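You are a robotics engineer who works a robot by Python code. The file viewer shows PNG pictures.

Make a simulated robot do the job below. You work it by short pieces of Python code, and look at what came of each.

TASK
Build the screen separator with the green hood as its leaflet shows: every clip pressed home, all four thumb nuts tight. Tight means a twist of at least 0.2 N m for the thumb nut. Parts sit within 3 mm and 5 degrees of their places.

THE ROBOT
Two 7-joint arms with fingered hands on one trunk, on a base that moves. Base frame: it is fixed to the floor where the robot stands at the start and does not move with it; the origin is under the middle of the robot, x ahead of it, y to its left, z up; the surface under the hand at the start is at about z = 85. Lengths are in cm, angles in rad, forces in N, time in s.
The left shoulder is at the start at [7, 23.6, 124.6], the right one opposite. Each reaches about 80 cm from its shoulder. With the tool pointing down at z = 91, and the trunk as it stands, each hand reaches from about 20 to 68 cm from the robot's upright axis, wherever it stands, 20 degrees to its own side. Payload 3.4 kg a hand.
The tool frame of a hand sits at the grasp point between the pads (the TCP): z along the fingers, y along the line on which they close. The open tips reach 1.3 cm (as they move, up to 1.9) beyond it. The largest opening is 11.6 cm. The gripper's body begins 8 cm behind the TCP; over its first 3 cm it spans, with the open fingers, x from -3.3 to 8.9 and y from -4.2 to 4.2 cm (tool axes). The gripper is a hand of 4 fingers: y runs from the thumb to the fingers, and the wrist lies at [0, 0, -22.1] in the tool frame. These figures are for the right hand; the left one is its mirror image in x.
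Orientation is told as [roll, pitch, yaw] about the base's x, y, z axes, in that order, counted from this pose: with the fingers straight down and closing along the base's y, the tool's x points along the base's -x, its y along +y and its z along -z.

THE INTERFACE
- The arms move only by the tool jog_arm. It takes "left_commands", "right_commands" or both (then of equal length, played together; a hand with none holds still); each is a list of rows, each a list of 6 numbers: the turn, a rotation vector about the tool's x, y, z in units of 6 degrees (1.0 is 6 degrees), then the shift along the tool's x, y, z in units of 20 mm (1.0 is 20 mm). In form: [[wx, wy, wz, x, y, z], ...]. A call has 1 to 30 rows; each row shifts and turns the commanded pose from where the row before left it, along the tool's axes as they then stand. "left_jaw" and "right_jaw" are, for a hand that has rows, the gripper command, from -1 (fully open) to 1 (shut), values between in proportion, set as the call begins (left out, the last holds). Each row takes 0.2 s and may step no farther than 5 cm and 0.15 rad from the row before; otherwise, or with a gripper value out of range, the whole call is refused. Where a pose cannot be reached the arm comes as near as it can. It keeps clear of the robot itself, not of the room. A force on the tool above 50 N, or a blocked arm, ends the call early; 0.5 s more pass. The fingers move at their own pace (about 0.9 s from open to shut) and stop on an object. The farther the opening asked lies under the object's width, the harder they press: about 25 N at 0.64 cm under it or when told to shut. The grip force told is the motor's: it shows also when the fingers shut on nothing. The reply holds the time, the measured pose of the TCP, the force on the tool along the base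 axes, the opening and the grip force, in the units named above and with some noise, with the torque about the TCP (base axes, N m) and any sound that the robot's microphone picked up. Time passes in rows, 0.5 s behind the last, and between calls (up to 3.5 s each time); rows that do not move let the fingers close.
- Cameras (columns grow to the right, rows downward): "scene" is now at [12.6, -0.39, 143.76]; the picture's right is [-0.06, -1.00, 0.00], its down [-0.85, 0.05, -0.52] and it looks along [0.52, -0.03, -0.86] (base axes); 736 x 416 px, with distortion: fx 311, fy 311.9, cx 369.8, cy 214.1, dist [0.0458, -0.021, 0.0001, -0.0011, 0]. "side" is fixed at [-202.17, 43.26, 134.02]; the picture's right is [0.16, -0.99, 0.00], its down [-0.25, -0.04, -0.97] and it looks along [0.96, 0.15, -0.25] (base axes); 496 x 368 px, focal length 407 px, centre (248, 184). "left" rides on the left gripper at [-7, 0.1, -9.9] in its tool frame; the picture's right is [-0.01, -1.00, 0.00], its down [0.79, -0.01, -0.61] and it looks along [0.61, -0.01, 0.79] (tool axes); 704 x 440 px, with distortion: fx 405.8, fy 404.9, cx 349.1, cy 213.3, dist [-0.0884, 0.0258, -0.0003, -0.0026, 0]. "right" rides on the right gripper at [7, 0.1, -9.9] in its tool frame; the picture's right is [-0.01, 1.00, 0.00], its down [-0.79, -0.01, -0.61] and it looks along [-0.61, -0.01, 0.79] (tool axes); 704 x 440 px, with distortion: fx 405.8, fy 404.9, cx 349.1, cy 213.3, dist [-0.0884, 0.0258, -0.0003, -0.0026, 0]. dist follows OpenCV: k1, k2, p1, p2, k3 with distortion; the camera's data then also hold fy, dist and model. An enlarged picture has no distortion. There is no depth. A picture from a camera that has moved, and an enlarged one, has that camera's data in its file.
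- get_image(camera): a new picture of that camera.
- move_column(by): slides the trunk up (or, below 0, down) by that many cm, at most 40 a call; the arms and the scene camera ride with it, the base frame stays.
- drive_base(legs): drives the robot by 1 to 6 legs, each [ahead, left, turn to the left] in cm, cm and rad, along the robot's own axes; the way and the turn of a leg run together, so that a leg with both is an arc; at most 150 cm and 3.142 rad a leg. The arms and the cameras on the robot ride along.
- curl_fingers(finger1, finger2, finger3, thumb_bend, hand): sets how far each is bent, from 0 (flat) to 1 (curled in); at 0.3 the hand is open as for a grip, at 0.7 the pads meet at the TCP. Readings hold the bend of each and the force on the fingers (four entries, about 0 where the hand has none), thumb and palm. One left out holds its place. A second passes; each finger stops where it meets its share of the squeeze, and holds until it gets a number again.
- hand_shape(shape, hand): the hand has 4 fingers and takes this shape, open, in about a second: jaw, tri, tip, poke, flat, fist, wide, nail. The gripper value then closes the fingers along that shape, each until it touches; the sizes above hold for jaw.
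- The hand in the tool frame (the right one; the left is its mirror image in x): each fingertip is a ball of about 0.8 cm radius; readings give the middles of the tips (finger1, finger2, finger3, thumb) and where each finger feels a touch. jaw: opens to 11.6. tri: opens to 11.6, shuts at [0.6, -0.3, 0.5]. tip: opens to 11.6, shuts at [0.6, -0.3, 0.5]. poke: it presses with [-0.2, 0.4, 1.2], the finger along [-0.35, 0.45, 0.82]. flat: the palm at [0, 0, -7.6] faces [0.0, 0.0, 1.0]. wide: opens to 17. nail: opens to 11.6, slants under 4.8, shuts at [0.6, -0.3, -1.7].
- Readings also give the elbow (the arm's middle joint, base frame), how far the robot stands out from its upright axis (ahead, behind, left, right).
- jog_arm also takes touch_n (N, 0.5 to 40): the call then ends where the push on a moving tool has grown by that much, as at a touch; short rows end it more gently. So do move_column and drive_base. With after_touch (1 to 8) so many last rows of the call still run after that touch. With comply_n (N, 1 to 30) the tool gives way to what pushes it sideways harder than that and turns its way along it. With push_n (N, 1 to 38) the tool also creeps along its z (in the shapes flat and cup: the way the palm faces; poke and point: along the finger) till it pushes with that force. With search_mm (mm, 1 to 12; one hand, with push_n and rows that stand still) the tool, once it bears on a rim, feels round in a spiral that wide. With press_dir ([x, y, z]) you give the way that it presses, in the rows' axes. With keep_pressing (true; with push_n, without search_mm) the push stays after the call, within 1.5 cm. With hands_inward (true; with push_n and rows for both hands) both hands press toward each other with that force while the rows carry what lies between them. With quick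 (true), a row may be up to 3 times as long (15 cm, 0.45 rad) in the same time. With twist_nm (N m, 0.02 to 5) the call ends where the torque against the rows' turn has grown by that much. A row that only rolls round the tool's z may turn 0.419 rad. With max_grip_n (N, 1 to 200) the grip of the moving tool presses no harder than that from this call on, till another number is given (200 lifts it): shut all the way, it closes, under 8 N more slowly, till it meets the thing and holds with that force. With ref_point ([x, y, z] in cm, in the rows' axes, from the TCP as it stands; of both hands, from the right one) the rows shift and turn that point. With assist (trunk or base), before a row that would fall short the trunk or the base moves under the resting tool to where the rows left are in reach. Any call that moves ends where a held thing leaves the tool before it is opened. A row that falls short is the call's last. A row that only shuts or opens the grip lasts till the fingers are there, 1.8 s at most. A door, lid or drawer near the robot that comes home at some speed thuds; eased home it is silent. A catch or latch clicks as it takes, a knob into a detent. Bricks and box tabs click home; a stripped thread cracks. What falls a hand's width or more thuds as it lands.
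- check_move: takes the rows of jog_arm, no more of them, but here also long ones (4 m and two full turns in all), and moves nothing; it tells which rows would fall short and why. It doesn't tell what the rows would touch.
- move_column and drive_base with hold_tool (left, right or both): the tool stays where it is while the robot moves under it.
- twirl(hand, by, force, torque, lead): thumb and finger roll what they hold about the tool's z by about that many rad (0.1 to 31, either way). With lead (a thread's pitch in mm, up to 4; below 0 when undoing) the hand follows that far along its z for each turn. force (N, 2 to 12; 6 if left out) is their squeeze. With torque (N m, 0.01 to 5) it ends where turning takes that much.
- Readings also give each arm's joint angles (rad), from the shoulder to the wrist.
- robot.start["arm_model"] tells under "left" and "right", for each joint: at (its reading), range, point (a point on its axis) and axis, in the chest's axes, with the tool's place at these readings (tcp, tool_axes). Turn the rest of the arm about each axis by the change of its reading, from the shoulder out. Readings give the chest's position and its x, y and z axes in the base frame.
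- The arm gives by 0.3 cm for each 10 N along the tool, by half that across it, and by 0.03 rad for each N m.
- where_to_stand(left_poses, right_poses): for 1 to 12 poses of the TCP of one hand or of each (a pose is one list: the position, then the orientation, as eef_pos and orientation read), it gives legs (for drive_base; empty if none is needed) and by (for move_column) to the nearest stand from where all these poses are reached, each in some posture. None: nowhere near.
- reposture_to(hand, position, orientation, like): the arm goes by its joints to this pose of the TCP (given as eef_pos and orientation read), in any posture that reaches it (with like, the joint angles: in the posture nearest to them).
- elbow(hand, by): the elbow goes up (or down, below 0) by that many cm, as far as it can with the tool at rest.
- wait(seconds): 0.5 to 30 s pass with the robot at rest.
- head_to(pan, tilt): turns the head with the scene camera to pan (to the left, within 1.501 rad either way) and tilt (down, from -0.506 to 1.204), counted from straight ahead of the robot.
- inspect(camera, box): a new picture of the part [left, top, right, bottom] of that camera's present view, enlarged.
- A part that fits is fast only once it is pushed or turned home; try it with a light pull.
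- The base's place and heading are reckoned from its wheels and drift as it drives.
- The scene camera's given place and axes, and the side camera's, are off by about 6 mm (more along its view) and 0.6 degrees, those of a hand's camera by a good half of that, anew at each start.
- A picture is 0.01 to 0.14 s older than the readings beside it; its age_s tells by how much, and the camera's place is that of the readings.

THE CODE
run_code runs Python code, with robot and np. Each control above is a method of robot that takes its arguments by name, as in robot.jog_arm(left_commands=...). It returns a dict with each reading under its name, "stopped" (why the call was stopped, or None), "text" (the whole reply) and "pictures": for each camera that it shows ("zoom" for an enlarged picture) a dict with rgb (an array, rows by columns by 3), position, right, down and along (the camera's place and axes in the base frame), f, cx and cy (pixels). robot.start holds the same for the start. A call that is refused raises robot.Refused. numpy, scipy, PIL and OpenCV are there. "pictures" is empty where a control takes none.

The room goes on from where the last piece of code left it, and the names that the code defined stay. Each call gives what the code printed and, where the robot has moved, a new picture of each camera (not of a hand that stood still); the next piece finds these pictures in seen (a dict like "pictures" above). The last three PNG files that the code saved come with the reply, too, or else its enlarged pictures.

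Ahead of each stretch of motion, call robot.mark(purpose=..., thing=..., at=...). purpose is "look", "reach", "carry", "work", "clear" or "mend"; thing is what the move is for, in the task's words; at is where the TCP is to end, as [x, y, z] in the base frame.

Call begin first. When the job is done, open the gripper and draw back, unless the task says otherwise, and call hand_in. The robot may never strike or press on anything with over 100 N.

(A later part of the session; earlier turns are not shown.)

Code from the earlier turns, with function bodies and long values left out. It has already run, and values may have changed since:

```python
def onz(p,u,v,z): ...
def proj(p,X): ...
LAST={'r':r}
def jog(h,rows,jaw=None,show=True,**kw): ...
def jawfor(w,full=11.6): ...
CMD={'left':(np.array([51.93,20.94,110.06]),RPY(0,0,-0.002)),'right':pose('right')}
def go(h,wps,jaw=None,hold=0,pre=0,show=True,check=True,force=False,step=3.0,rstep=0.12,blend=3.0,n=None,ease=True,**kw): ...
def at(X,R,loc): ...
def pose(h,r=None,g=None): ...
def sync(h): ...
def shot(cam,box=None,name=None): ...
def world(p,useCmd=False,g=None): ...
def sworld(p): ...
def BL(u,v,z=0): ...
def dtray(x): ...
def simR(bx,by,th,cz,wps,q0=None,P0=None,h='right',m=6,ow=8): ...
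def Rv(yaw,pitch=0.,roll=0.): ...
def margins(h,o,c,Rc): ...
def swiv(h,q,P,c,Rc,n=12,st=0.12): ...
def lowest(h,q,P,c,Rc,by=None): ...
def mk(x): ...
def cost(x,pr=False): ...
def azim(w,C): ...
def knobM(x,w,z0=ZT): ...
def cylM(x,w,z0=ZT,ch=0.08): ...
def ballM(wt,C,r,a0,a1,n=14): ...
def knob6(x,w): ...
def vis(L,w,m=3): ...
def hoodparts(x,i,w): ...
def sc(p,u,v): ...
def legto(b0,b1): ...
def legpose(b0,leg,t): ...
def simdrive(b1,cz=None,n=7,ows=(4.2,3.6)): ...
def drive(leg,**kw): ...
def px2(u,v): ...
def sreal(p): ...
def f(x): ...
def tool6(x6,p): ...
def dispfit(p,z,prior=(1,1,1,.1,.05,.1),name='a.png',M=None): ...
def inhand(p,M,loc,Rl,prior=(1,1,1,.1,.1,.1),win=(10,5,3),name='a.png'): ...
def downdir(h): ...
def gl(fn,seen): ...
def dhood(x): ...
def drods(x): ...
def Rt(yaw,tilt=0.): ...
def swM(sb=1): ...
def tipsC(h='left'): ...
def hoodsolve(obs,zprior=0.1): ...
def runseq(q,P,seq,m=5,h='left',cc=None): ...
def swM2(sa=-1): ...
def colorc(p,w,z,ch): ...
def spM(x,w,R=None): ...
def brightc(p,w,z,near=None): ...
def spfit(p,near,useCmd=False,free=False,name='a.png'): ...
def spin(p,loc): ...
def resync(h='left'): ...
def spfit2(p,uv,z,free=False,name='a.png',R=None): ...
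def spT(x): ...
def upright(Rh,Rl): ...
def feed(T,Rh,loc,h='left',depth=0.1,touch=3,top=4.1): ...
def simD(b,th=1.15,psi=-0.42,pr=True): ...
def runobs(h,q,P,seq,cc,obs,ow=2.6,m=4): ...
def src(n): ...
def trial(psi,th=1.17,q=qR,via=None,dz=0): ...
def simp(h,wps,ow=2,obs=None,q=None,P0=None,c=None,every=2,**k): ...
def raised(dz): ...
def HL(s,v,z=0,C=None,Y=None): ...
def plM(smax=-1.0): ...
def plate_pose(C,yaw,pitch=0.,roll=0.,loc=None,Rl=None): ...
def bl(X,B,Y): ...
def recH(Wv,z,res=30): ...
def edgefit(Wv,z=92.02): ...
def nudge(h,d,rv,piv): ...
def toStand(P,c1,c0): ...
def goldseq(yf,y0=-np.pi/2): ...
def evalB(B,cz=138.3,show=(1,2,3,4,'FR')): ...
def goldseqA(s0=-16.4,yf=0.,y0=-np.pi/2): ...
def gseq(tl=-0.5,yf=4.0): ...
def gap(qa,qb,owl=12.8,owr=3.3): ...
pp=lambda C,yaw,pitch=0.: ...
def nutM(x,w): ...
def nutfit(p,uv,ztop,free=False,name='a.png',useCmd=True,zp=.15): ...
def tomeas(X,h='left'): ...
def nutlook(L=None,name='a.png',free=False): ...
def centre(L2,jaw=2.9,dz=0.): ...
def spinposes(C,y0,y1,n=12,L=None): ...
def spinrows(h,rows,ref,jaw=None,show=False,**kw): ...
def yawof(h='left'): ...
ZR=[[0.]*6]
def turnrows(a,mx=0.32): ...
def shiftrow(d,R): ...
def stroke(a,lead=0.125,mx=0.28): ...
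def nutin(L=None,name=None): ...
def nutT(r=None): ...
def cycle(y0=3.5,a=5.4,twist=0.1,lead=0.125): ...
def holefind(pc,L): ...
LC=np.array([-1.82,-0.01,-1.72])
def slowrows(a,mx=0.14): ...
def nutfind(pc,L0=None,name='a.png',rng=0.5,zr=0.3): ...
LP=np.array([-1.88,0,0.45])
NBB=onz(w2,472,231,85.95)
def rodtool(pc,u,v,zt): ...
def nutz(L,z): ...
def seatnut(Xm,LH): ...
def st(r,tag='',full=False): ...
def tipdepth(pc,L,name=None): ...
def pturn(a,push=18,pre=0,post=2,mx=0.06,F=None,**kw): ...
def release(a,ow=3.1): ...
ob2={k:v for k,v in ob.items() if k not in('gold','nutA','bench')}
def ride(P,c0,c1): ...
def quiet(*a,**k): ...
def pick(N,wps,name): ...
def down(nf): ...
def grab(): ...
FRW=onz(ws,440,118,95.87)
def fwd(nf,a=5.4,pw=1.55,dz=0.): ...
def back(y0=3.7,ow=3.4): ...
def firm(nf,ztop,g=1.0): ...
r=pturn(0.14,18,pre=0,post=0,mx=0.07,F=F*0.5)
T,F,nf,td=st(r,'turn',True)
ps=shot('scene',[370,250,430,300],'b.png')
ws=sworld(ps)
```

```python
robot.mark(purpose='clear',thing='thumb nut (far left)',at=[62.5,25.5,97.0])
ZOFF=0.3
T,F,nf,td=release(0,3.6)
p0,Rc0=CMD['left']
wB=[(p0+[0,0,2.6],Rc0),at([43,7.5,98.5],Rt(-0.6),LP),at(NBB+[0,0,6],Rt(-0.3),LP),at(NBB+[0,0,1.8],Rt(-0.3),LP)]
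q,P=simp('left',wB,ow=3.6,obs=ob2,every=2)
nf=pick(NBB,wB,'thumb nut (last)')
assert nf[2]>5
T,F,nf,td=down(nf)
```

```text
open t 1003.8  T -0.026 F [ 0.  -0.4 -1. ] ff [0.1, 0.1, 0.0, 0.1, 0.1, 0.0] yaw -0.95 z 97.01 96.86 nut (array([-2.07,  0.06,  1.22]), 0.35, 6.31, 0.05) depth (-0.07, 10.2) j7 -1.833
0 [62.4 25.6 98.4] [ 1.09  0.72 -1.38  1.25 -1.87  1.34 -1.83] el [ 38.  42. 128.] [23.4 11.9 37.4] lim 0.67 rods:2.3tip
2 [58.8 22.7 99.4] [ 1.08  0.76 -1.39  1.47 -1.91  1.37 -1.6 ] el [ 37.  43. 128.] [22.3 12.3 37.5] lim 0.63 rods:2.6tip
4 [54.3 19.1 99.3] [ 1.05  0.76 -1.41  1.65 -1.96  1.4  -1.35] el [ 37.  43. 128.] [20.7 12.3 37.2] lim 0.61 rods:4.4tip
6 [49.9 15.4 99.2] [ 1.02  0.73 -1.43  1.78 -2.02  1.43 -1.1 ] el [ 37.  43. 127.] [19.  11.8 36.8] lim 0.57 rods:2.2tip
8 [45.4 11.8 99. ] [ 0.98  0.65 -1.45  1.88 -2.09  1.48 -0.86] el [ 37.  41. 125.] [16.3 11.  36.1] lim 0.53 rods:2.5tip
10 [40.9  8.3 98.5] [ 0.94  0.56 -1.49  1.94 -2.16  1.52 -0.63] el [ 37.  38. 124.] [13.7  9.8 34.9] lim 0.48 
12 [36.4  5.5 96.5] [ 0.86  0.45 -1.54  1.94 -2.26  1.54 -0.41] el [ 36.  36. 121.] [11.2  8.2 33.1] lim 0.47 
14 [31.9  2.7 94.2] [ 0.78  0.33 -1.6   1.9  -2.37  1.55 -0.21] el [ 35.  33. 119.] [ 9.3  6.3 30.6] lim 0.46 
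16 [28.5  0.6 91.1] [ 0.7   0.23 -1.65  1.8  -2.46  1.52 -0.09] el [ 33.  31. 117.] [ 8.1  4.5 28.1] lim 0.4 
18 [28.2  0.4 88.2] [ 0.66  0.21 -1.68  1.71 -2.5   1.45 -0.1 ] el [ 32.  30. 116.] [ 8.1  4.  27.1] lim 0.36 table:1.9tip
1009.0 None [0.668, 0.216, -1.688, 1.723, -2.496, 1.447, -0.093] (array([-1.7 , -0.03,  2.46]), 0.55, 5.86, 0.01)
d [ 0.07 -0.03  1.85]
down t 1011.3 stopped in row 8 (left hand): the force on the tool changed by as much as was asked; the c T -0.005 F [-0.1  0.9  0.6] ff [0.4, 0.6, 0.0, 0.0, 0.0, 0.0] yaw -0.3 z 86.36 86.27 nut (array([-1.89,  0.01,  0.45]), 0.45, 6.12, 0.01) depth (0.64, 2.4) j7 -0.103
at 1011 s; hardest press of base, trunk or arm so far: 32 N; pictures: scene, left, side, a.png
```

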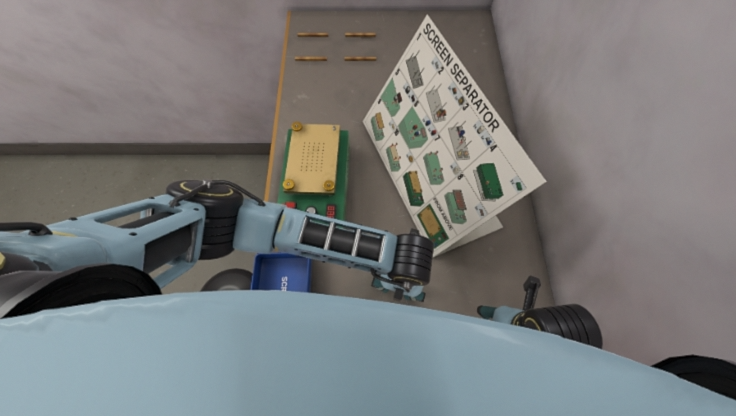

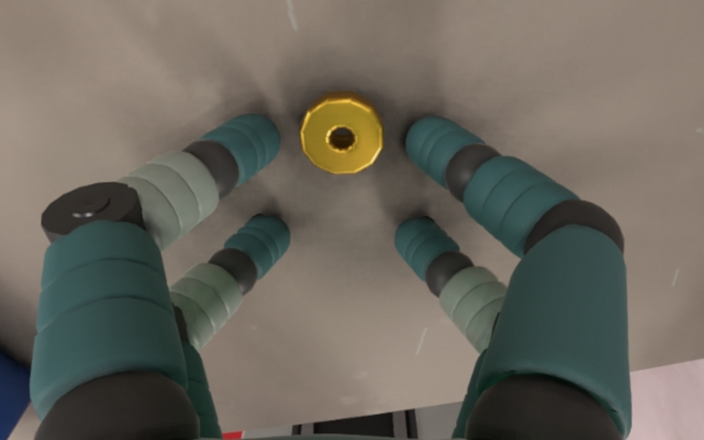

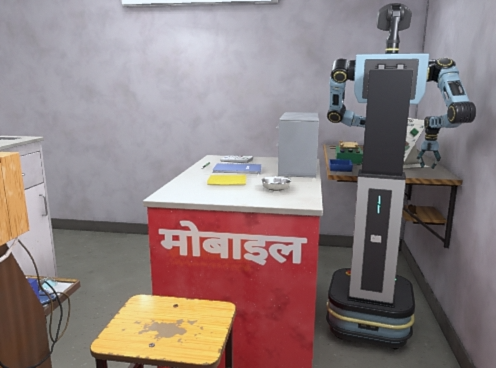

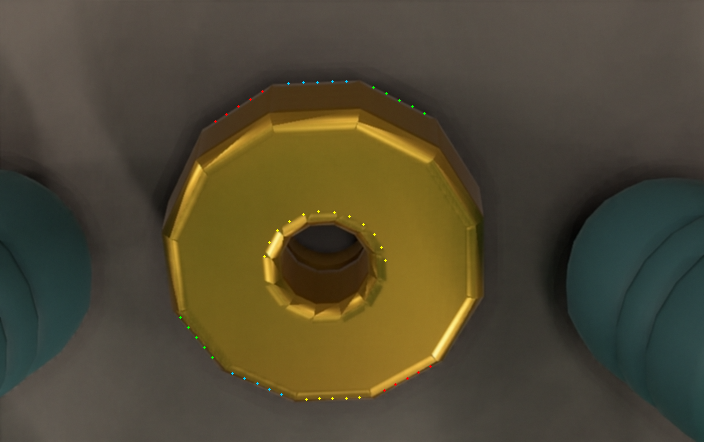

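```python
ps=shot('scene',[275,110,355,200],'b.png');ws=sworld(ps);print(proj(ws,FRW))
robot.mark(purpose='carry',thing='thumb nut (last) to the far-right rod',at=[66.0,14.0,98.3])
nf=grab();LH=nutz(nf[0],0.4)
P_,R_=CMD['left'];r=go('left',[(P_+[0,0,1.5],R_)],show=False,step=0.8)
T,F,nf,td=st(r,'lift');assert min(r['left_finger forces'][0],r['left_finger forces'][4])>2.5 and nf[2]>5
Ya=2.7;Xv=FRW+[0,0,2.05]-1.2*np.array([np.cos(Ya),np.sin(Ya),0])
wps=[at(NBB+[1,0.5,5.5],Rt(-0.25),LH),at([44,7,99.5],Rt(0.7),LH),at(Xv+[0,0,1.2],Rt(Ya-0.15),LH),at(Xv,Rt(Ya),LH)]
q,P=simp('left',wps,ow=2,obs=ob2,every=3,rstep=0.135)
r=go('left',wps,hold=1,rstep=0.135)
pc=shot('left',[268,40,432,180]);nf=nutfind(pc,L0=LH);print(nf)
w=world(pc,useCmd=True);print(proj(w,FRW))
```

```text
[[455.98  75.65]]
pinch t 1012.5  T 0.019 F [-0.4  0.2 -0.9] ff [4.6, 0.0, 0.1, 0.0, 3.8, 0.0] yaw -0.3 z 86.37 86.27 nut (array([-1.99, -0.01,  0.36]), 0.36, 6.17, 0.06) depth (0.64, 2.6) j7 -0.101
lift t 1013.8  T -0.012 F [ 0.3  0.  -0.5] ff [3.4, 0.1, 0.0, 0.0, 3.3, 0.0] yaw -0.3 z 87.91 87.77 nut (array([-1.95, -0.03,  0.44]), 0.45, 5.92, 0.07) depth (0.62, 2.4) j7 -0.091
0 [28.5  0.5 89.3] [ 0.68  0.23 -1.67  1.75 -2.48  1.46 -0.08] el [ 33.  30. 117.] [ 8.1  4.3 27.6] lim 0.38 table:3.0tip
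3 [33.   2.3 94.2] [ 0.71  0.32 -1.51  1.86 -2.41  1.59  0.12] el [ 34.  33. 118.] [ 9.4  5.9 29.5] lim 0.42 
6 [38.7  4.4 97.6] [ 0.72  0.39 -1.33  1.87 -2.34  1.66  0.36] el [ 35.  35. 119.] [11.2  7.  30.8] lim 0.35 
9 [44.1  6.3 99.9] [ 0.74  0.41 -1.18  1.8  -2.3   1.71  0.59] el [ 35.  35. 120.] [12.9  7.5 31.5] lim 0.3 
12 [49.2  7.9 99.8] [ 0.74  0.4  -1.07  1.66 -2.32  1.7   0.82] el [ 35.  35. 120.] [14.3  7.4 31.6] lim 0.3 
15 [54.3  9.6 99.7] [ 0.76  0.35 -0.97  1.47 -2.34  1.69  1.04] el [ 36.  34. 120.] [15.9  7.  31.7] lim 0.32 
18 [59.4 11.3 99.6] [ 0.82  0.29 -0.88  1.24 -2.38  1.66  1.26] el [ 37.  32. 121.] [17.6  6.6 32.1] lim 0.35 rods:3.9tip
21 [64.4 12.9 99.5] [ 0.92  0.19 -0.81  0.92 -2.43  1.59  1.47] el [ 39.  29. 123.] [19.8  6.2 32.8] lim 0.42 rods:2.3tip
24 [66.2 13.7 98.3] [ 0.97  0.12 -0.77  0.72 -2.47  1.51  1.65] el [ 39.  27. 125.] [20.6  5.8 33. ] lim 0.4 rods:1.6tip
t 1019.0 stopped: stopped in row 24 (left hand): the held thing left the tool; the commanded pose is now the measured one | base [5.43, 7.76, -0.163] chest z 138.03
  left pos [64.23, 12.72, 99.5] ori [0.003, -0.004, 2.396] F [-0.3, 0.3, 0.5] M [-0.01, 0.0, 0.02] open 1.61 grip 0.0
    q [0.901, 0.211, -0.81, 0.988, -2.421, 1.611, 1.484] elbow [39.07, 29.75, 122.58] ff [0.0, 0.1, 0.0, 0.0, 0.0, 0.1]
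  >> left joints allow a turn about the tool's z of: [4.538, -1.571]
  >> hardest press of base, trunk or arm so far: 32 N
  >> stops so far: 4
  >> stopped in row 24 (left hand): the held thing left the tool; the commanded pose is now the measured one
(array([-1.75, -0.42,  0.43]), 0.98, 3.54, 0.45)
[[439.8  183.08]]
at 1019 s; hardest press of base, trunk or arm so far: 32 N; pictures: scene, left, side, b.png, a.png
```

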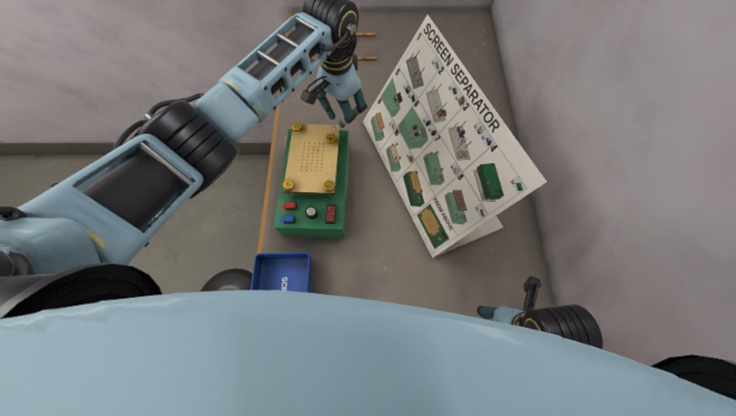

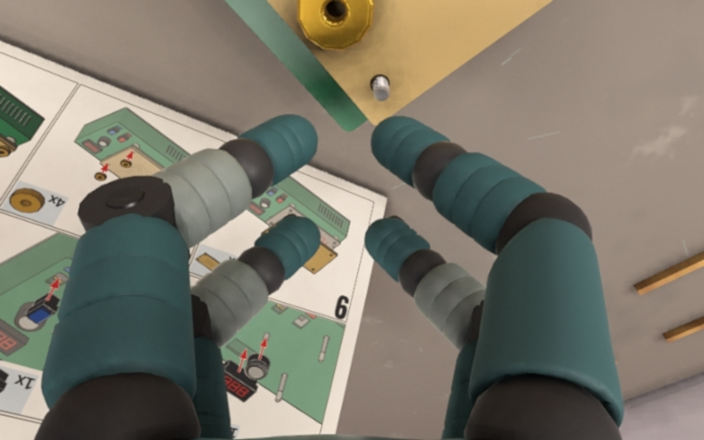

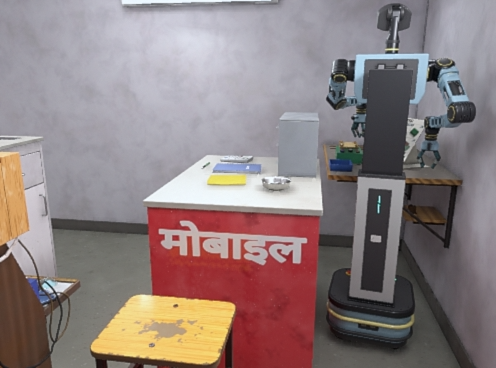

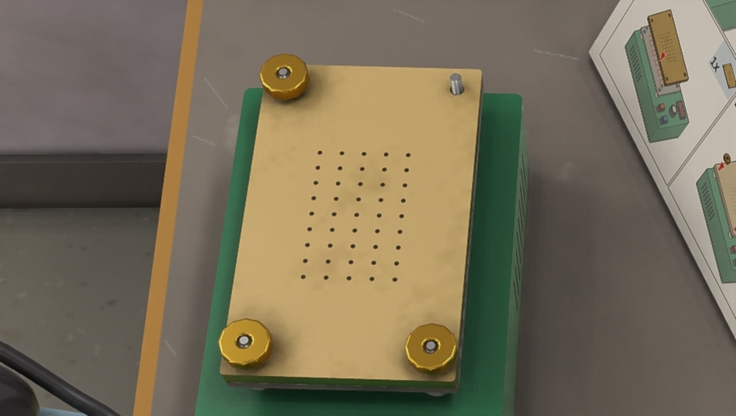

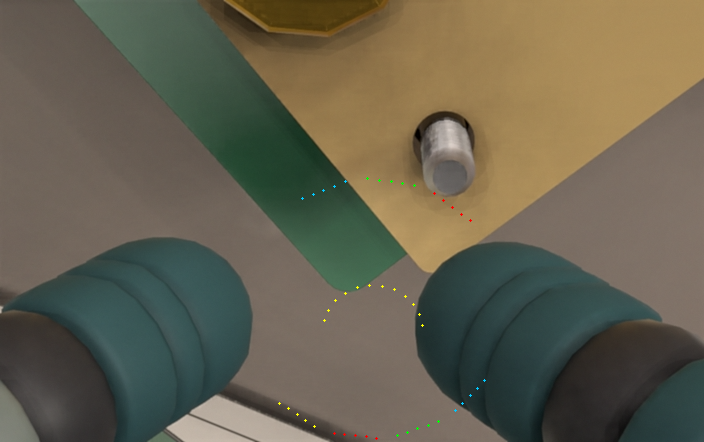

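```python
p1=shot('left',[270,0,410,88],'a.png')
ps=shot('scene',[312,120,352,155],'b.png');ws=sworld(ps)
```

```text
at 1019 s; hardest press of base, trunk or arm so far: 32 N; pictures: a.png, b.png
```

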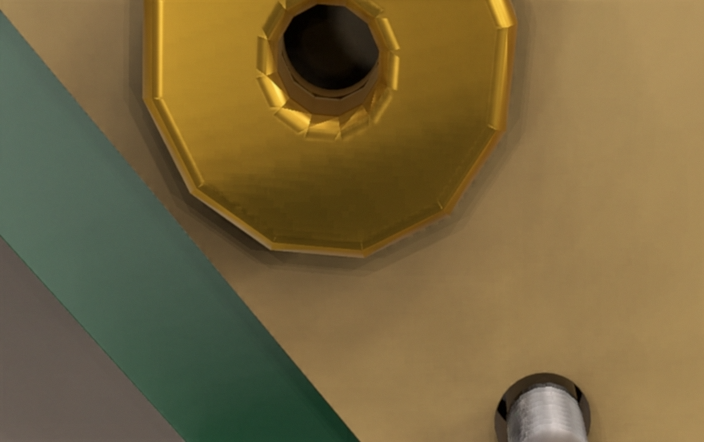

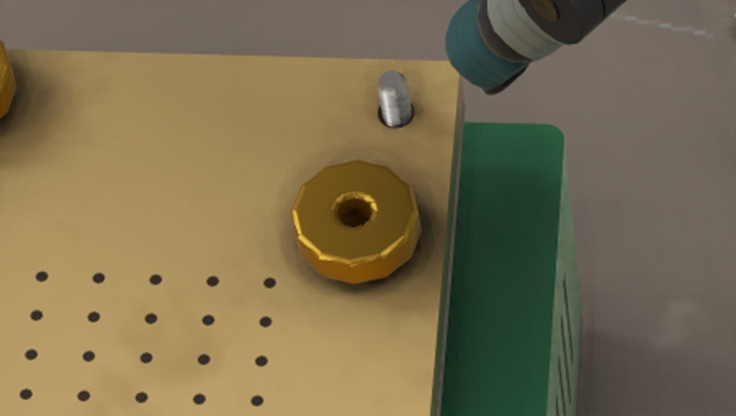

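```python
ND=onz(ws,355,210,95.72);FR2=onz(ws,392,78,95.82);print(ND,FR2,ND-FR2)
w1=world(p1,useCmd=False);print(onz(w1,328,62,95.72))
w=world(pc,useCmd=False);FRm=onz(w,449,178,95.82);print('FR by hand camera',FRm)
Yp=2.0;Rp_=Rt(Yp)
for nm,t in (('f1',[-1.88,2.4,.45]),('th',[-1.88,-2.4,.45]),('f2',[1.9,2.4,.45]),('f3',[1.9,-2.4,.45])):
    X=at(ND,Rp_,LP)[0]+Rp_@t;print(nm,X,np.linalg.norm((X-FR2)[:2]))
robot.mark(purpose='mend',thing='thumb nut (last), fallen on the gold plate',at=[float(v) for v in at(ND,Rp_,LP)[0]])
r=go('left',[at(ND+[0,0,2.0],Rp_,LP)],hold=2,jaw=jawfor(3.2),show=False,step=1.5)
P_,R_=CMD['left'];nf=nutfind(shot('left',[265,45,419,175]),L0=R_.T@(ND-P_),rng=0.8);print(r['time'],r['stopped'],nf,r['left_eef_pos'])
```

```text
[60.32 15.73 95.72] [63.38 15.12 95.82] [-3.05  0.62 -0.1 ]
[60.23 15.7  95.72]
FR by hand camera [63.29 15.06 95.82]
f1 [58.14 14.73 95.72] 5.250262603414167
th [62.51 16.73 95.72] 1.8342677914365146
f2 [59.72 11.29 95.72] 5.293085267856328
f3 [64.08 13.29 95.72] 1.9534668102350239
1020.7 None (array([-2.  , -0.08,  2.49]), 0.29, 6.01, -0.02) [61.36, 13.87, 98.26]
at 1021 s; hardest press of base, trunk or arm so far: 32 N; pictures: scene, left, side, a.png
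```

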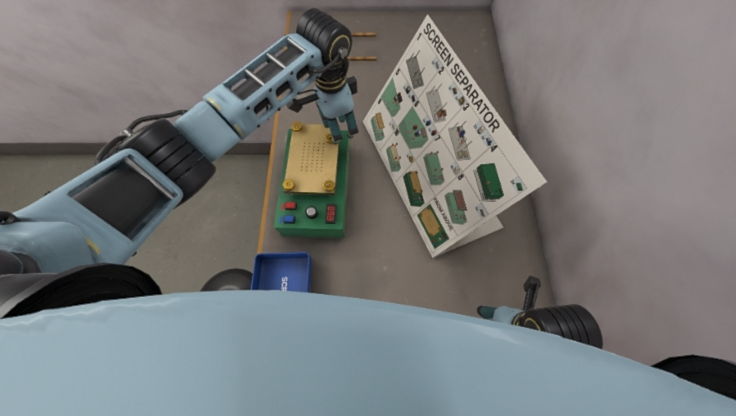

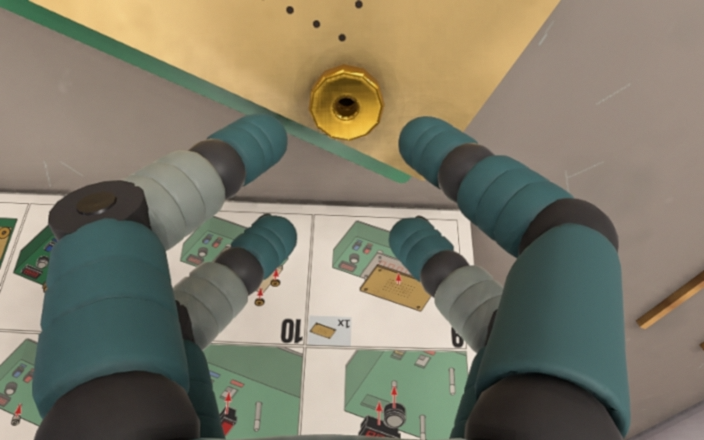

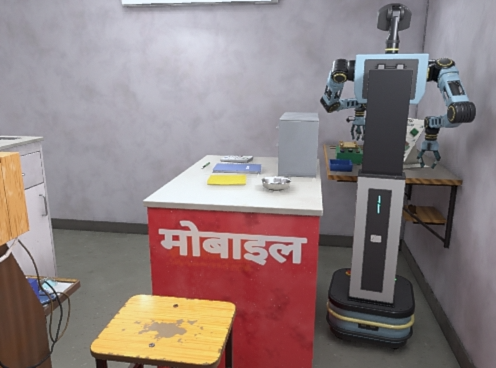

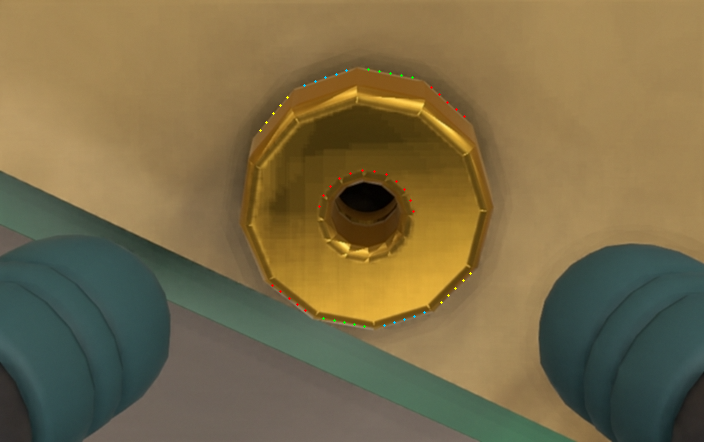

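```python
P_,R_=CMD['left'];d=nutz(nf[0],2.52)-np.array([-1.85,0,0.4]);print(d)
rows=shiftrow(R_@np.array([d[0]/2,d[1]/2,(d[2]-0.4)/2]),R_)*2+[[0,0,0,0,0,0.07]]*6
r=jog('left',rows,None,False,touch_n=3);sync('left');LC[:]=[-1.86,0,0.45]
T,F,nf,td=st(r,'down',True)
assert abs(nf[0][0]+1.85)<0.2 and nf[0][2]<0.6
r=spinrows('left',ZR*5,LC,jaw=jawfor(1.2),max_grip_n=10)
T,F,nf,td=st(r,'pinch',True)
```

```text
[-0.14 -0.08  2.12]
down t 1022.9  T 0.001 F [ 0.   0.1 12.2] ff [0.1, 0.0, 0.0, 0.0, 0.1, 0.0] yaw 2.0 z 96.1 95.58 nut (array([-1.85,  0.09,  0.38]), 0.17, 5.72, -0.02) depth (0.25, 1.2) j7 1.15
     tips [-1.89, 2.38, 0.42] [-1.91, -2.36, 0.37] touch None pos [61.52, 14.11, 96.1] M [0.19, 0.13, 0.0]
pinch t 1024.6  T 0.008 F [-1.5  0.4 19.4] ff [6.6, 0.0, 0.0, 0.1, 6.9, 0.1] yaw 2.0 z 96.06 95.58 nut (array([-1.76, -0.14,  0.33]), 0.26, 5.42, 0.03) depth (0.25, 1.3) j7 1.152
     tips [-1.93, 1.3, 0.23] [-1.74, -1.5, 0.28] touch [[-1.94, 1.1, 0.37], None, None, [-1.89, -1.32, 0.39]] pos [61.47, 14.09, 96.06] M [0.33, 0.07, 0.03]
at 1025 s; hardest press of base, trunk or arm so far: 32 N; pictures: scene, left, side, a.png
```

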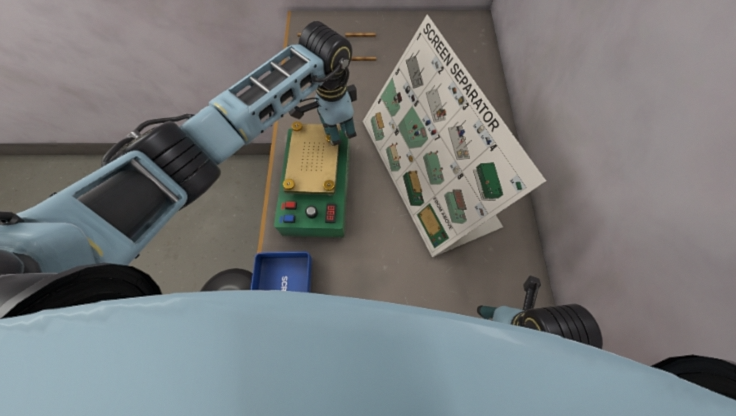

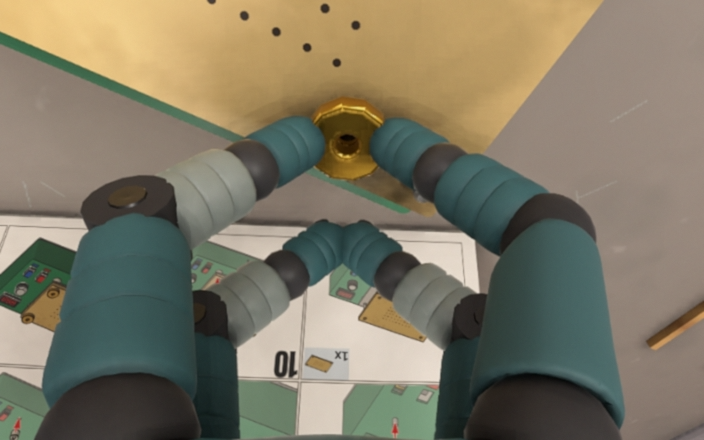

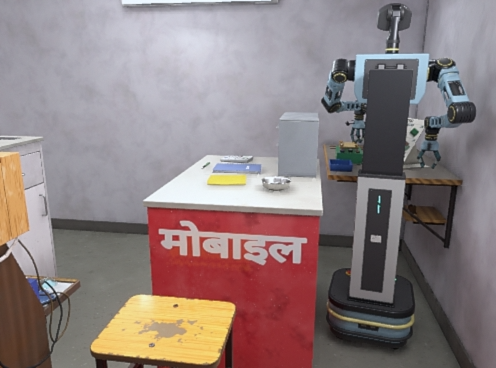

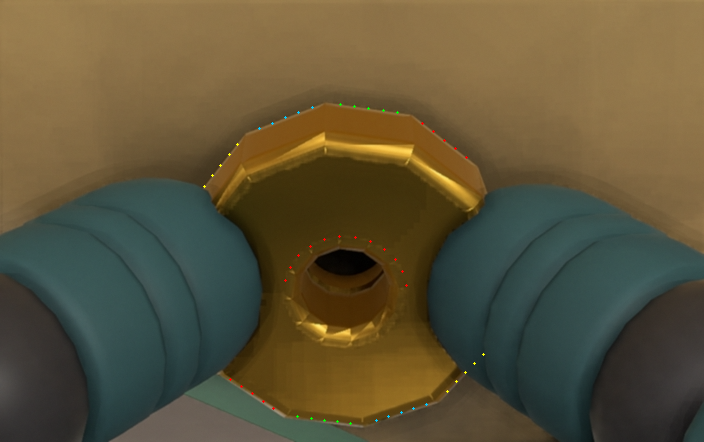

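```python
R=CMD['left'][1]
r=spinrows('left',shiftrow([0,0,0.25],R)*2+ZR,LC)
T,F,nf,td=st(r,'ease',True)
```

```text
ease t 1025.8  T 0.006 F [-0.3  0.2  1. ] ff [5.5, 0.0, 0.0, 0.0, 5.6, 0.1] yaw 2.0 z 96.14 96.08 nut (array([-1.77, -0.14,  0.39]), 0.29, 5.58, 0.55) depth (0.26, 1.4) j7 1.154
     tips [-1.88, 1.36, 0.35] [-1.81, -1.43, 0.34] touch [[-1.85, 0.98, 0.36], None, None, [-1.96, -1.31, 0.46]] pos [61.56, 14.14, 96.14] M [0.01, 0.01, 0.01]
at 1026 s; hardest press of base, trunk or arm so far: 32 N; pictures: scene, side, a.png
```

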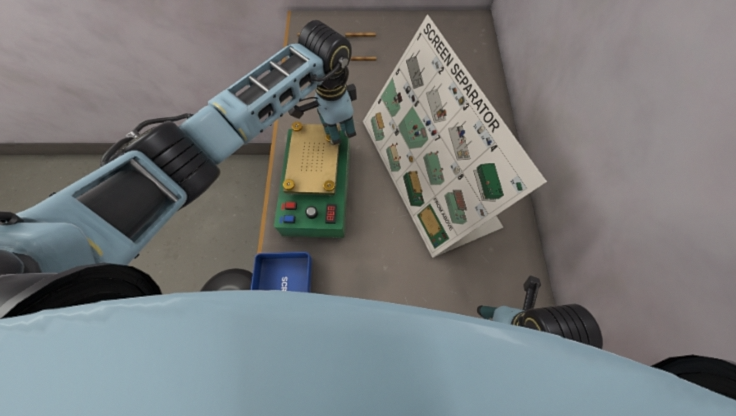

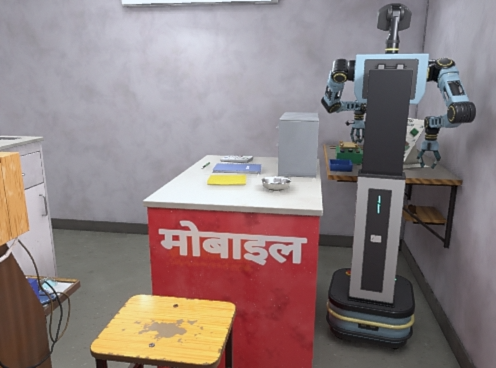

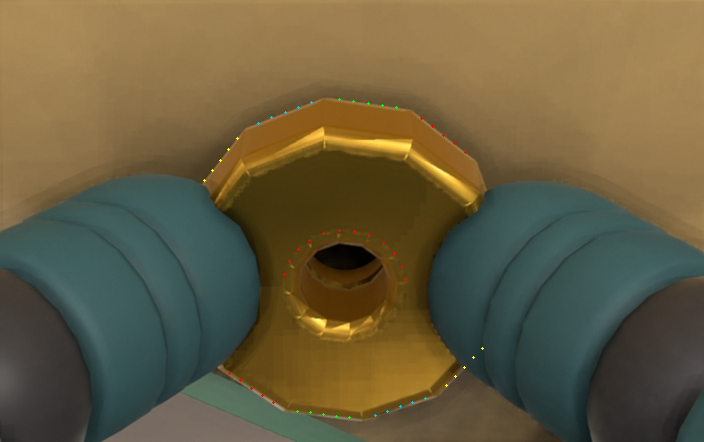

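```python
r=spinrows('left',shiftrow([0,0,0.25],R)*2+ZR*2,LC)
T,F,nf,td=st(r,'lift',True)
```

```text
lift t 1027.0  T -0.018 F [-0.4 -0.2 -0.2] ff [1.3, 0.1, 0.0, 0.1, 1.3, 0.1] yaw 2.0 z 96.48 96.58 nut (array([-1.78, -0.13,  0.48]), 0.23, 5.44, 0.03) depth (0.25, 1.5) j7 1.157
     tips [-1.93, 1.34, 0.53] [-1.77, -1.65, 0.42] touch [[-1.9, 1.01, 0.47], None, None, [-1.99, -1.33, 0.44]] pos [61.63, 14.18, 96.48] M [0.0, -0.02, -0.01]
at 1027 s; hardest press of base, trunk or arm so far: 32 N; pictures: scene, left, side, a.png
```

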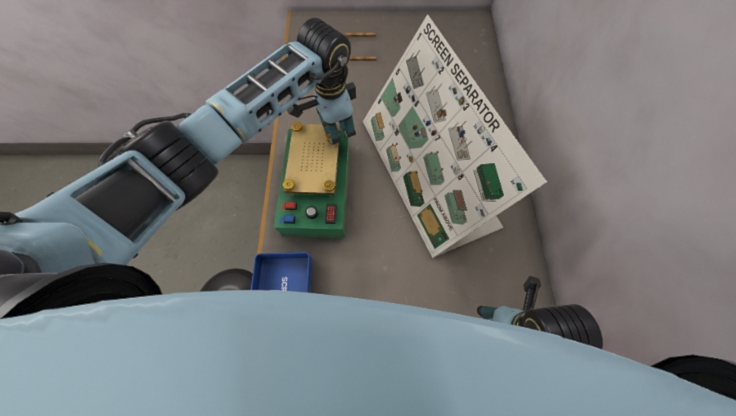

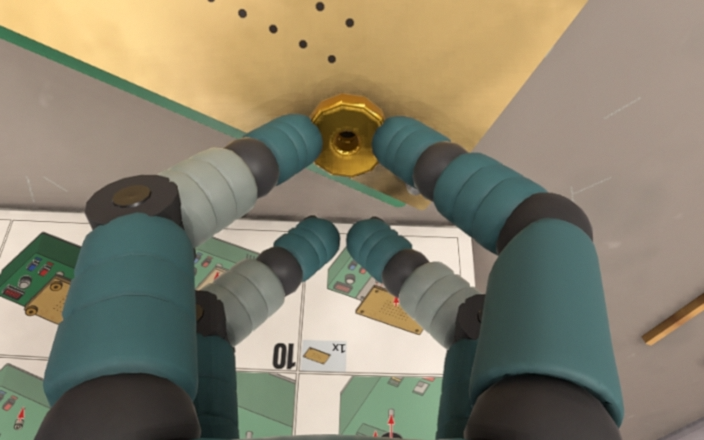

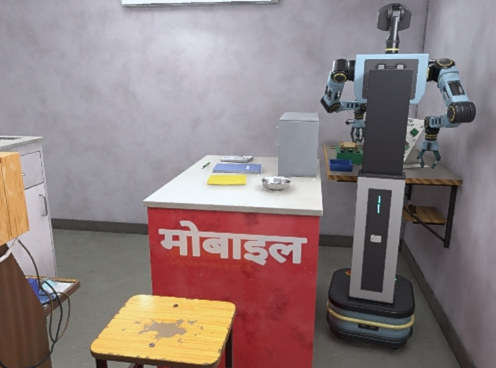

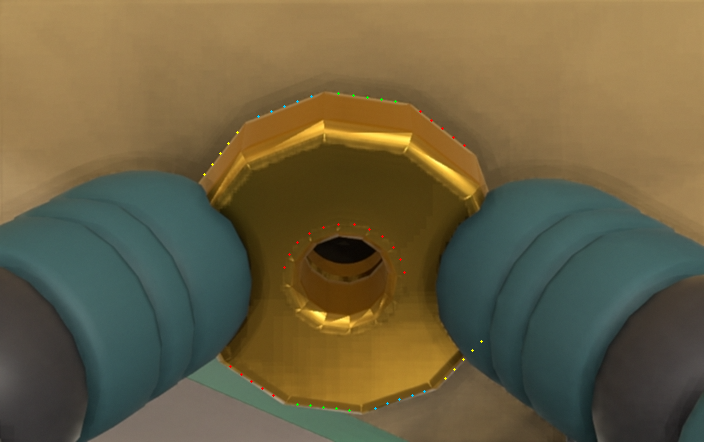

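```python
r=spinrows('left',ZR*4,LC,jaw=jawfor(0.85),max_grip_n=9)
T,F,nf,td=st(r,'squeeze',True);print(r['left_opening'])
```

```text
squeeze t 1028.0  T 0.001 F [ 0.4  0.6 -0.1] ff [8.3, 0.0, 0.0, 0.0, 8.3, 0.0] yaw 2.0 z 96.47 96.58 nut (array([-1.79, -0.11,  0.45]), 0.3, 5.36, 0.04) depth (0.26, 1.4) j7 1.157
     tips [-1.94, 1.22, 0.4] [-1.78, -1.5, 0.37] touch [[-1.84, 1.12, 0.4], None, None, [-1.94, -1.18, 0.41]] pos [61.63, 14.18, 96.47] M [0.0, -0.05, -0.01]
1.06
at 1028 s; hardest press of base, trunk or arm so far: 32 N; pictures: scene, side, a.png
```

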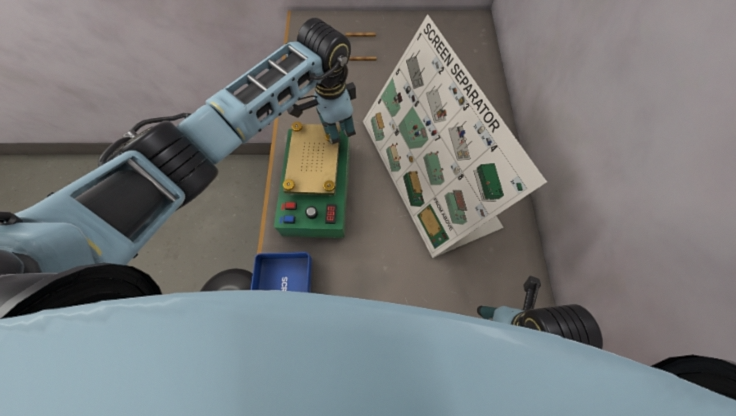

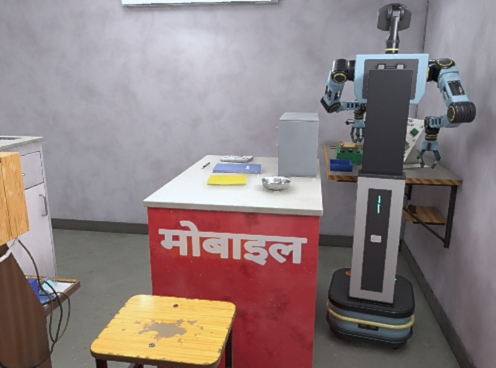

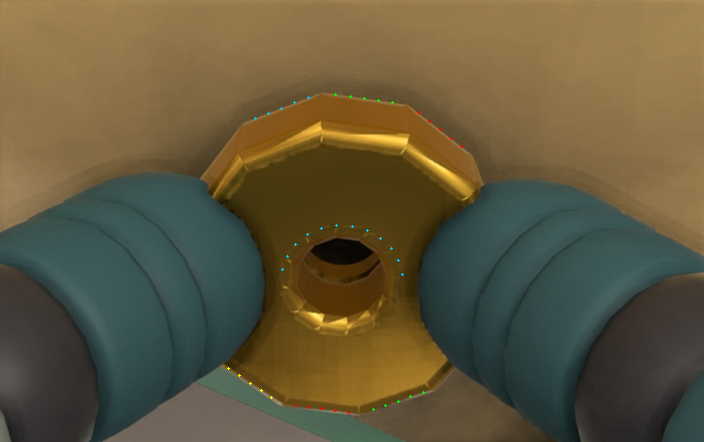

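```python
LH=nutz(nf[0],0.45);Ya=2.3;Xv=FRm+[0,0,2.0]-1.0*np.array([np.cos(Ya),np.sin(Ya),0])
robot.mark(purpose='carry',thing='thumb nut (last) to the far-right rod',at=[float(v) for v in at(Xv,Rt(Ya),LH)[0]])
P_,R_=CMD['left']
r=go('left',[(P_+[0,0,1.5],R_),at(Xv,Rt(Ya),LH)],hold=1,step=1.1,blend=0.5,show=False);print(r['stopped'],r['left_finger forces'],r['left_opening'])
pc=shot('left',[268,40,432,180]);nf=nutfind(pc,L0=LH);print(nf)
w=world(pc,useCmd=False);print(proj(w,FRm))
```

```text
None [8.3, 0.0, 0.0, 0.0, 8.2, 0.0] 1.06
(array([-1.77, -0.1 ,  0.43]), 0.41, 5.49, 0.32)
[[337.25 143.4 ]]
at 1030 s; hardest press of base, trunk or arm so far: 32 N; pictures: scene, left, side, a.png
```

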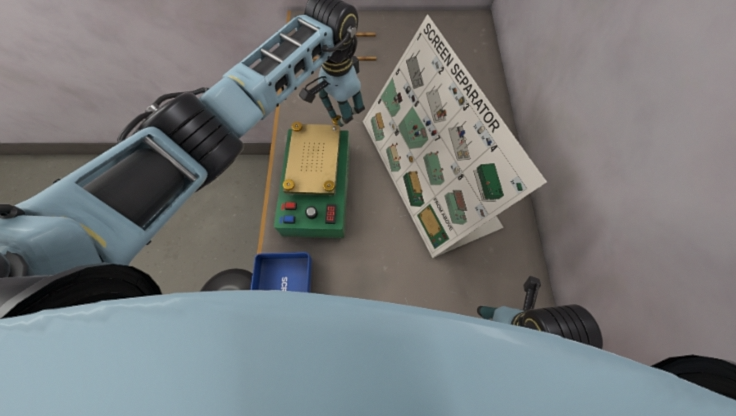

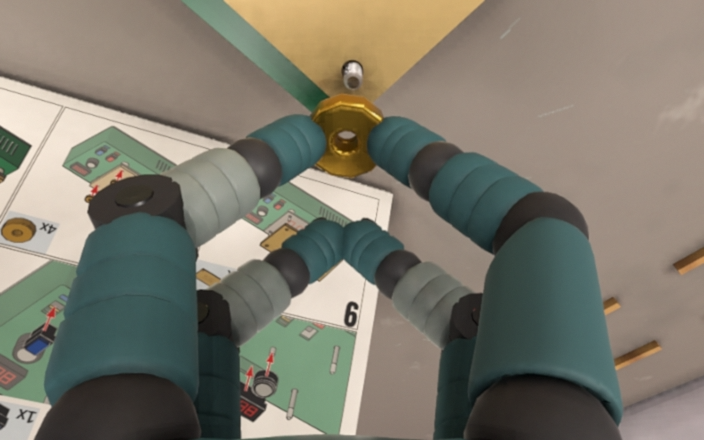

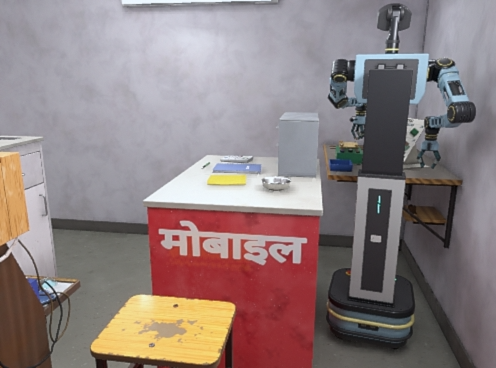

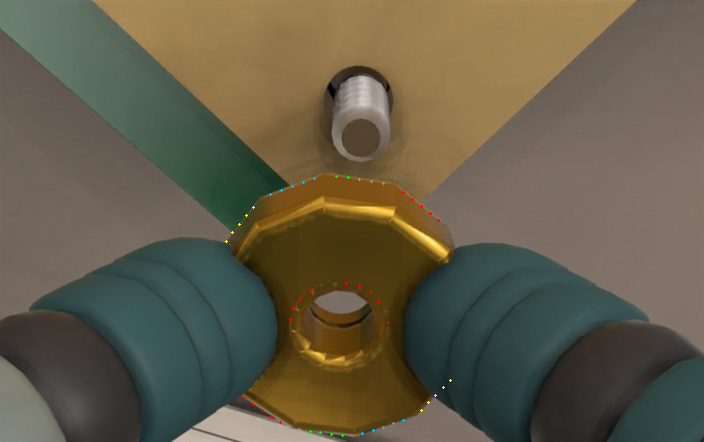

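```python
pm,Rm=pose('left');rt=rodtool(pc,360.5,138,pm[2]-95.8);Xm=pm+Rm@rt;LH=nutz(nf[0],0.44);print(rt,Xm,LH)
robot.mark(purpose='carry',thing='thumb nut onto the far-right rod',at=[float(v) for v in at(Xm+[0,0,0.3],CMD['left'][1],LH)[0]])
LC[:]=LH
r=seatnut(Xm,LH)
T,F,nf,td=st(r,'down',True);print(CMD['left'][0]-pose('left')[0])
```

```text
[-2.83 -0.29  2.51] [63.44 15.25 95.79] [-1.77 -0.1   0.44]
err [-0.03  0.13 -0.04]
nut top over rod tip [0.06 0.05 0.86]
down t 1033.6 stopped in row 7 (left hand): the force on the tool changed by as much as was asked; the c T 0.013 F [ 0.7 -0.6  0.7] ff [8.6, 0.1, 0.0, 0.0, 8.7, 0.1] yaw 2.3 z 97.1 97.13 nut (array([-1.78, -0.13,  0.41]), 0.6, 5.47, 0.35) depth (0.62, 2.2) j7 1.349
     tips [-1.94, 1.22, 0.4] [-1.78, -1.5, 0.37] touch [[-1.89, 1.09, 0.35], None, None, [-1.88, -1.34, 0.37]] pos [64.94, 13.86, 97.1] M [0.02, 0.03, 0.01]
[-0.11  0.02  0.03]
at 1034 s; hardest press of base, trunk or arm so far: 32 N; pictures: scene, left, side, a.png
```

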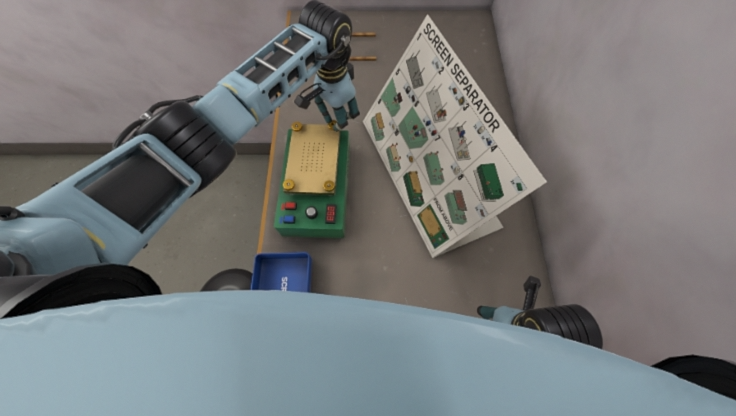

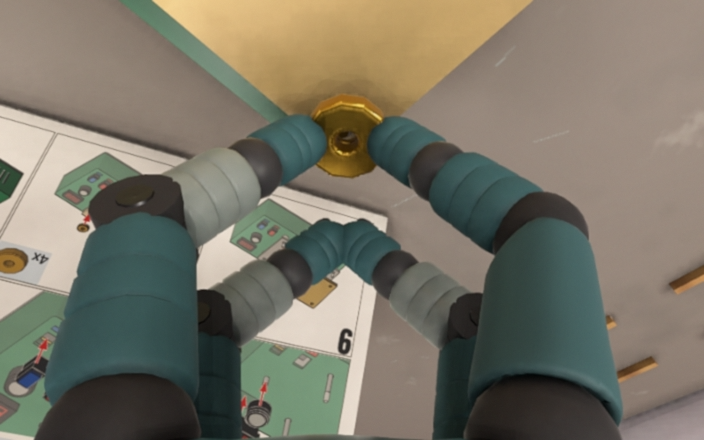

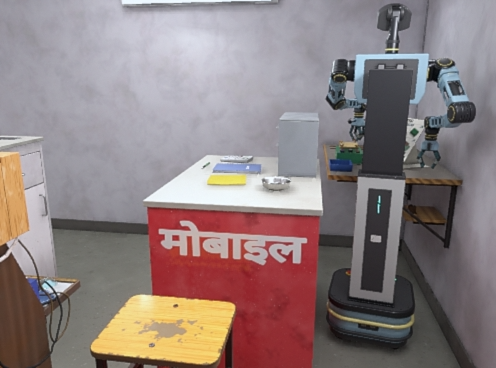

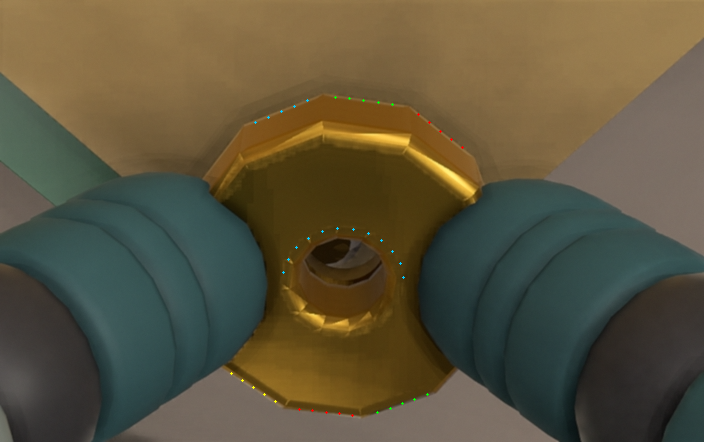

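```python
R_=CMD['left'][1];e=pose('left')[0]-CMD['left'][0];d=R_@np.array([0,0.14,0])+[0.5*e[0],0.5*e[1],0];print(d)
rows=shiftrow(d,R_)+ZR+[[0,0,0,0,0,0.06]]*7
r=jog('left',rows,None,False,touch_n=3);sync('left')
pm,Rm=pose('left');print('nut top over rod tip',pm+Rm@LH-Xm)
T,F,nf,td=st(r,'down',True);print(CMD['left'][0]-pose('left')[0])
```

```text
[-0.05 -0.1   0.  ]
nut top over rod tip [ 0.04 -0.11  0.27]
down t 1035.6  T -0.001 F [ 0.6 -1.8  2.9] ff [9.4, 0.1, 0.0, 0.1, 9.0, 0.0] yaw 2.3 z 96.51 96.31 nut (array([-1.76, -0.15,  0.39]), 0.41, 5.38, 0.34) depth (0.33, 5.2) j7 1.346
     tips [-1.97, 1.23, 0.43] [-1.78, -1.5, 0.37] touch [[-1.91, 1.04, 0.44], None, None, [-1.8, -1.2, 0.41]] pos [64.92, 13.71, 96.51] M [0.02, 0.02, 0.01]
[-0.11  0.11 -0.2 ]
at 1036 s; hardest press of base, trunk or arm so far: 32 N; pictures: scene, left, side, a.png
```

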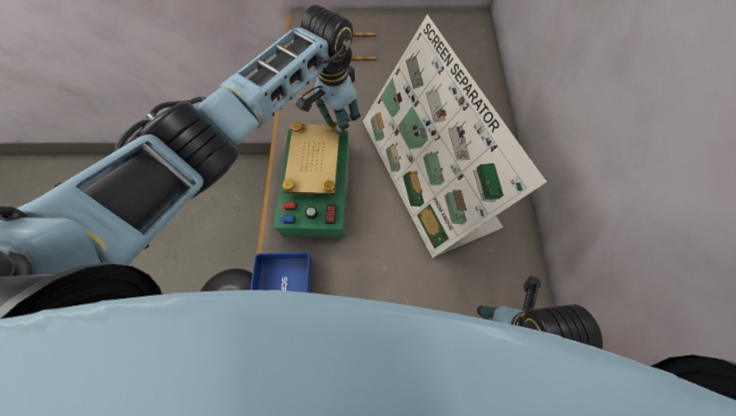

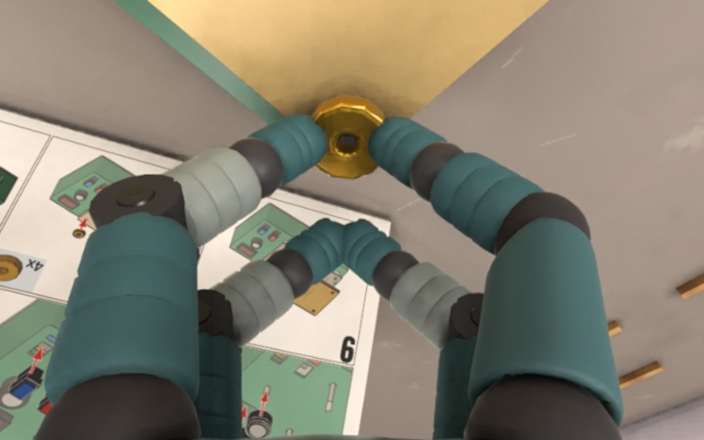

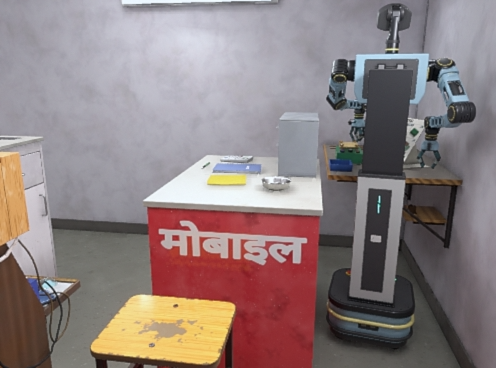

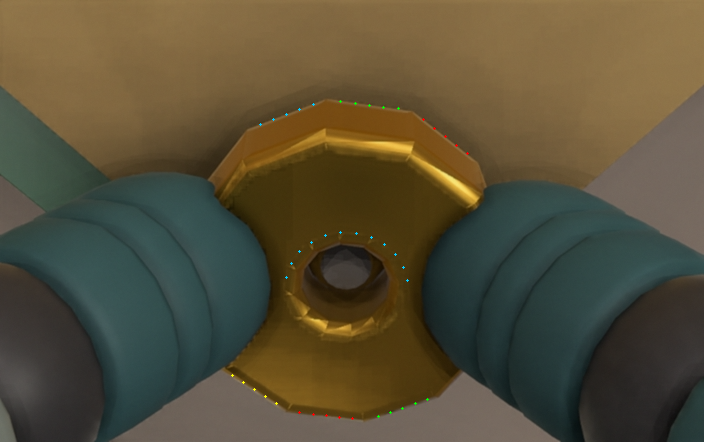

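```python
robot.mark(purpose='work',thing='thumb nut (far right), run down',at=[64.0,16.9,96.3])
LC[:]=[-1.77,-0.13,0.42];R=CMD['left'][1]
r=spinrows('left',shiftrow([0.05,-0.06,0.03],R)+stroke(4.2,0.0),LC,quick=True);print(r['stopped'])
T,F,nf,td=st(r,'end',True);print(r['left_joint angles'],[l for l in r['text'].split('\n') if 'allow' in l or 'short' in l])
```

```text
None
end t 1040.1  T 0.019 F [0.7 0.  1.3] ff [9.0, 0.1, 0.1, 0.0, 8.9, 0.0] yaw -1.9 z 96.51 96.33 nut (array([-1.7 , -0.18,  0.58]), 0.75, 6.16, 0.38) depth (0.27, 9.8) j7 -2.742
     tips [-1.97, 1.23, 0.43] [-1.88, -1.45, 0.38] touch [[-1.87, 0.99, 0.42], None, None, [-1.88, -1.35, 0.34]] pos [64.38, 16.78, 96.51] M [-0.02, 0.0, 0.03]
[1.096, 0.417, -1.372, 0.993, -1.937, 1.337, -2.742] ["left joints allow a turn about the tool's z of: [0.175, -5.934]"]
at 1040 s; hardest press of base, trunk or arm so far: 32 N; pictures: scene, left, side, a.png
```

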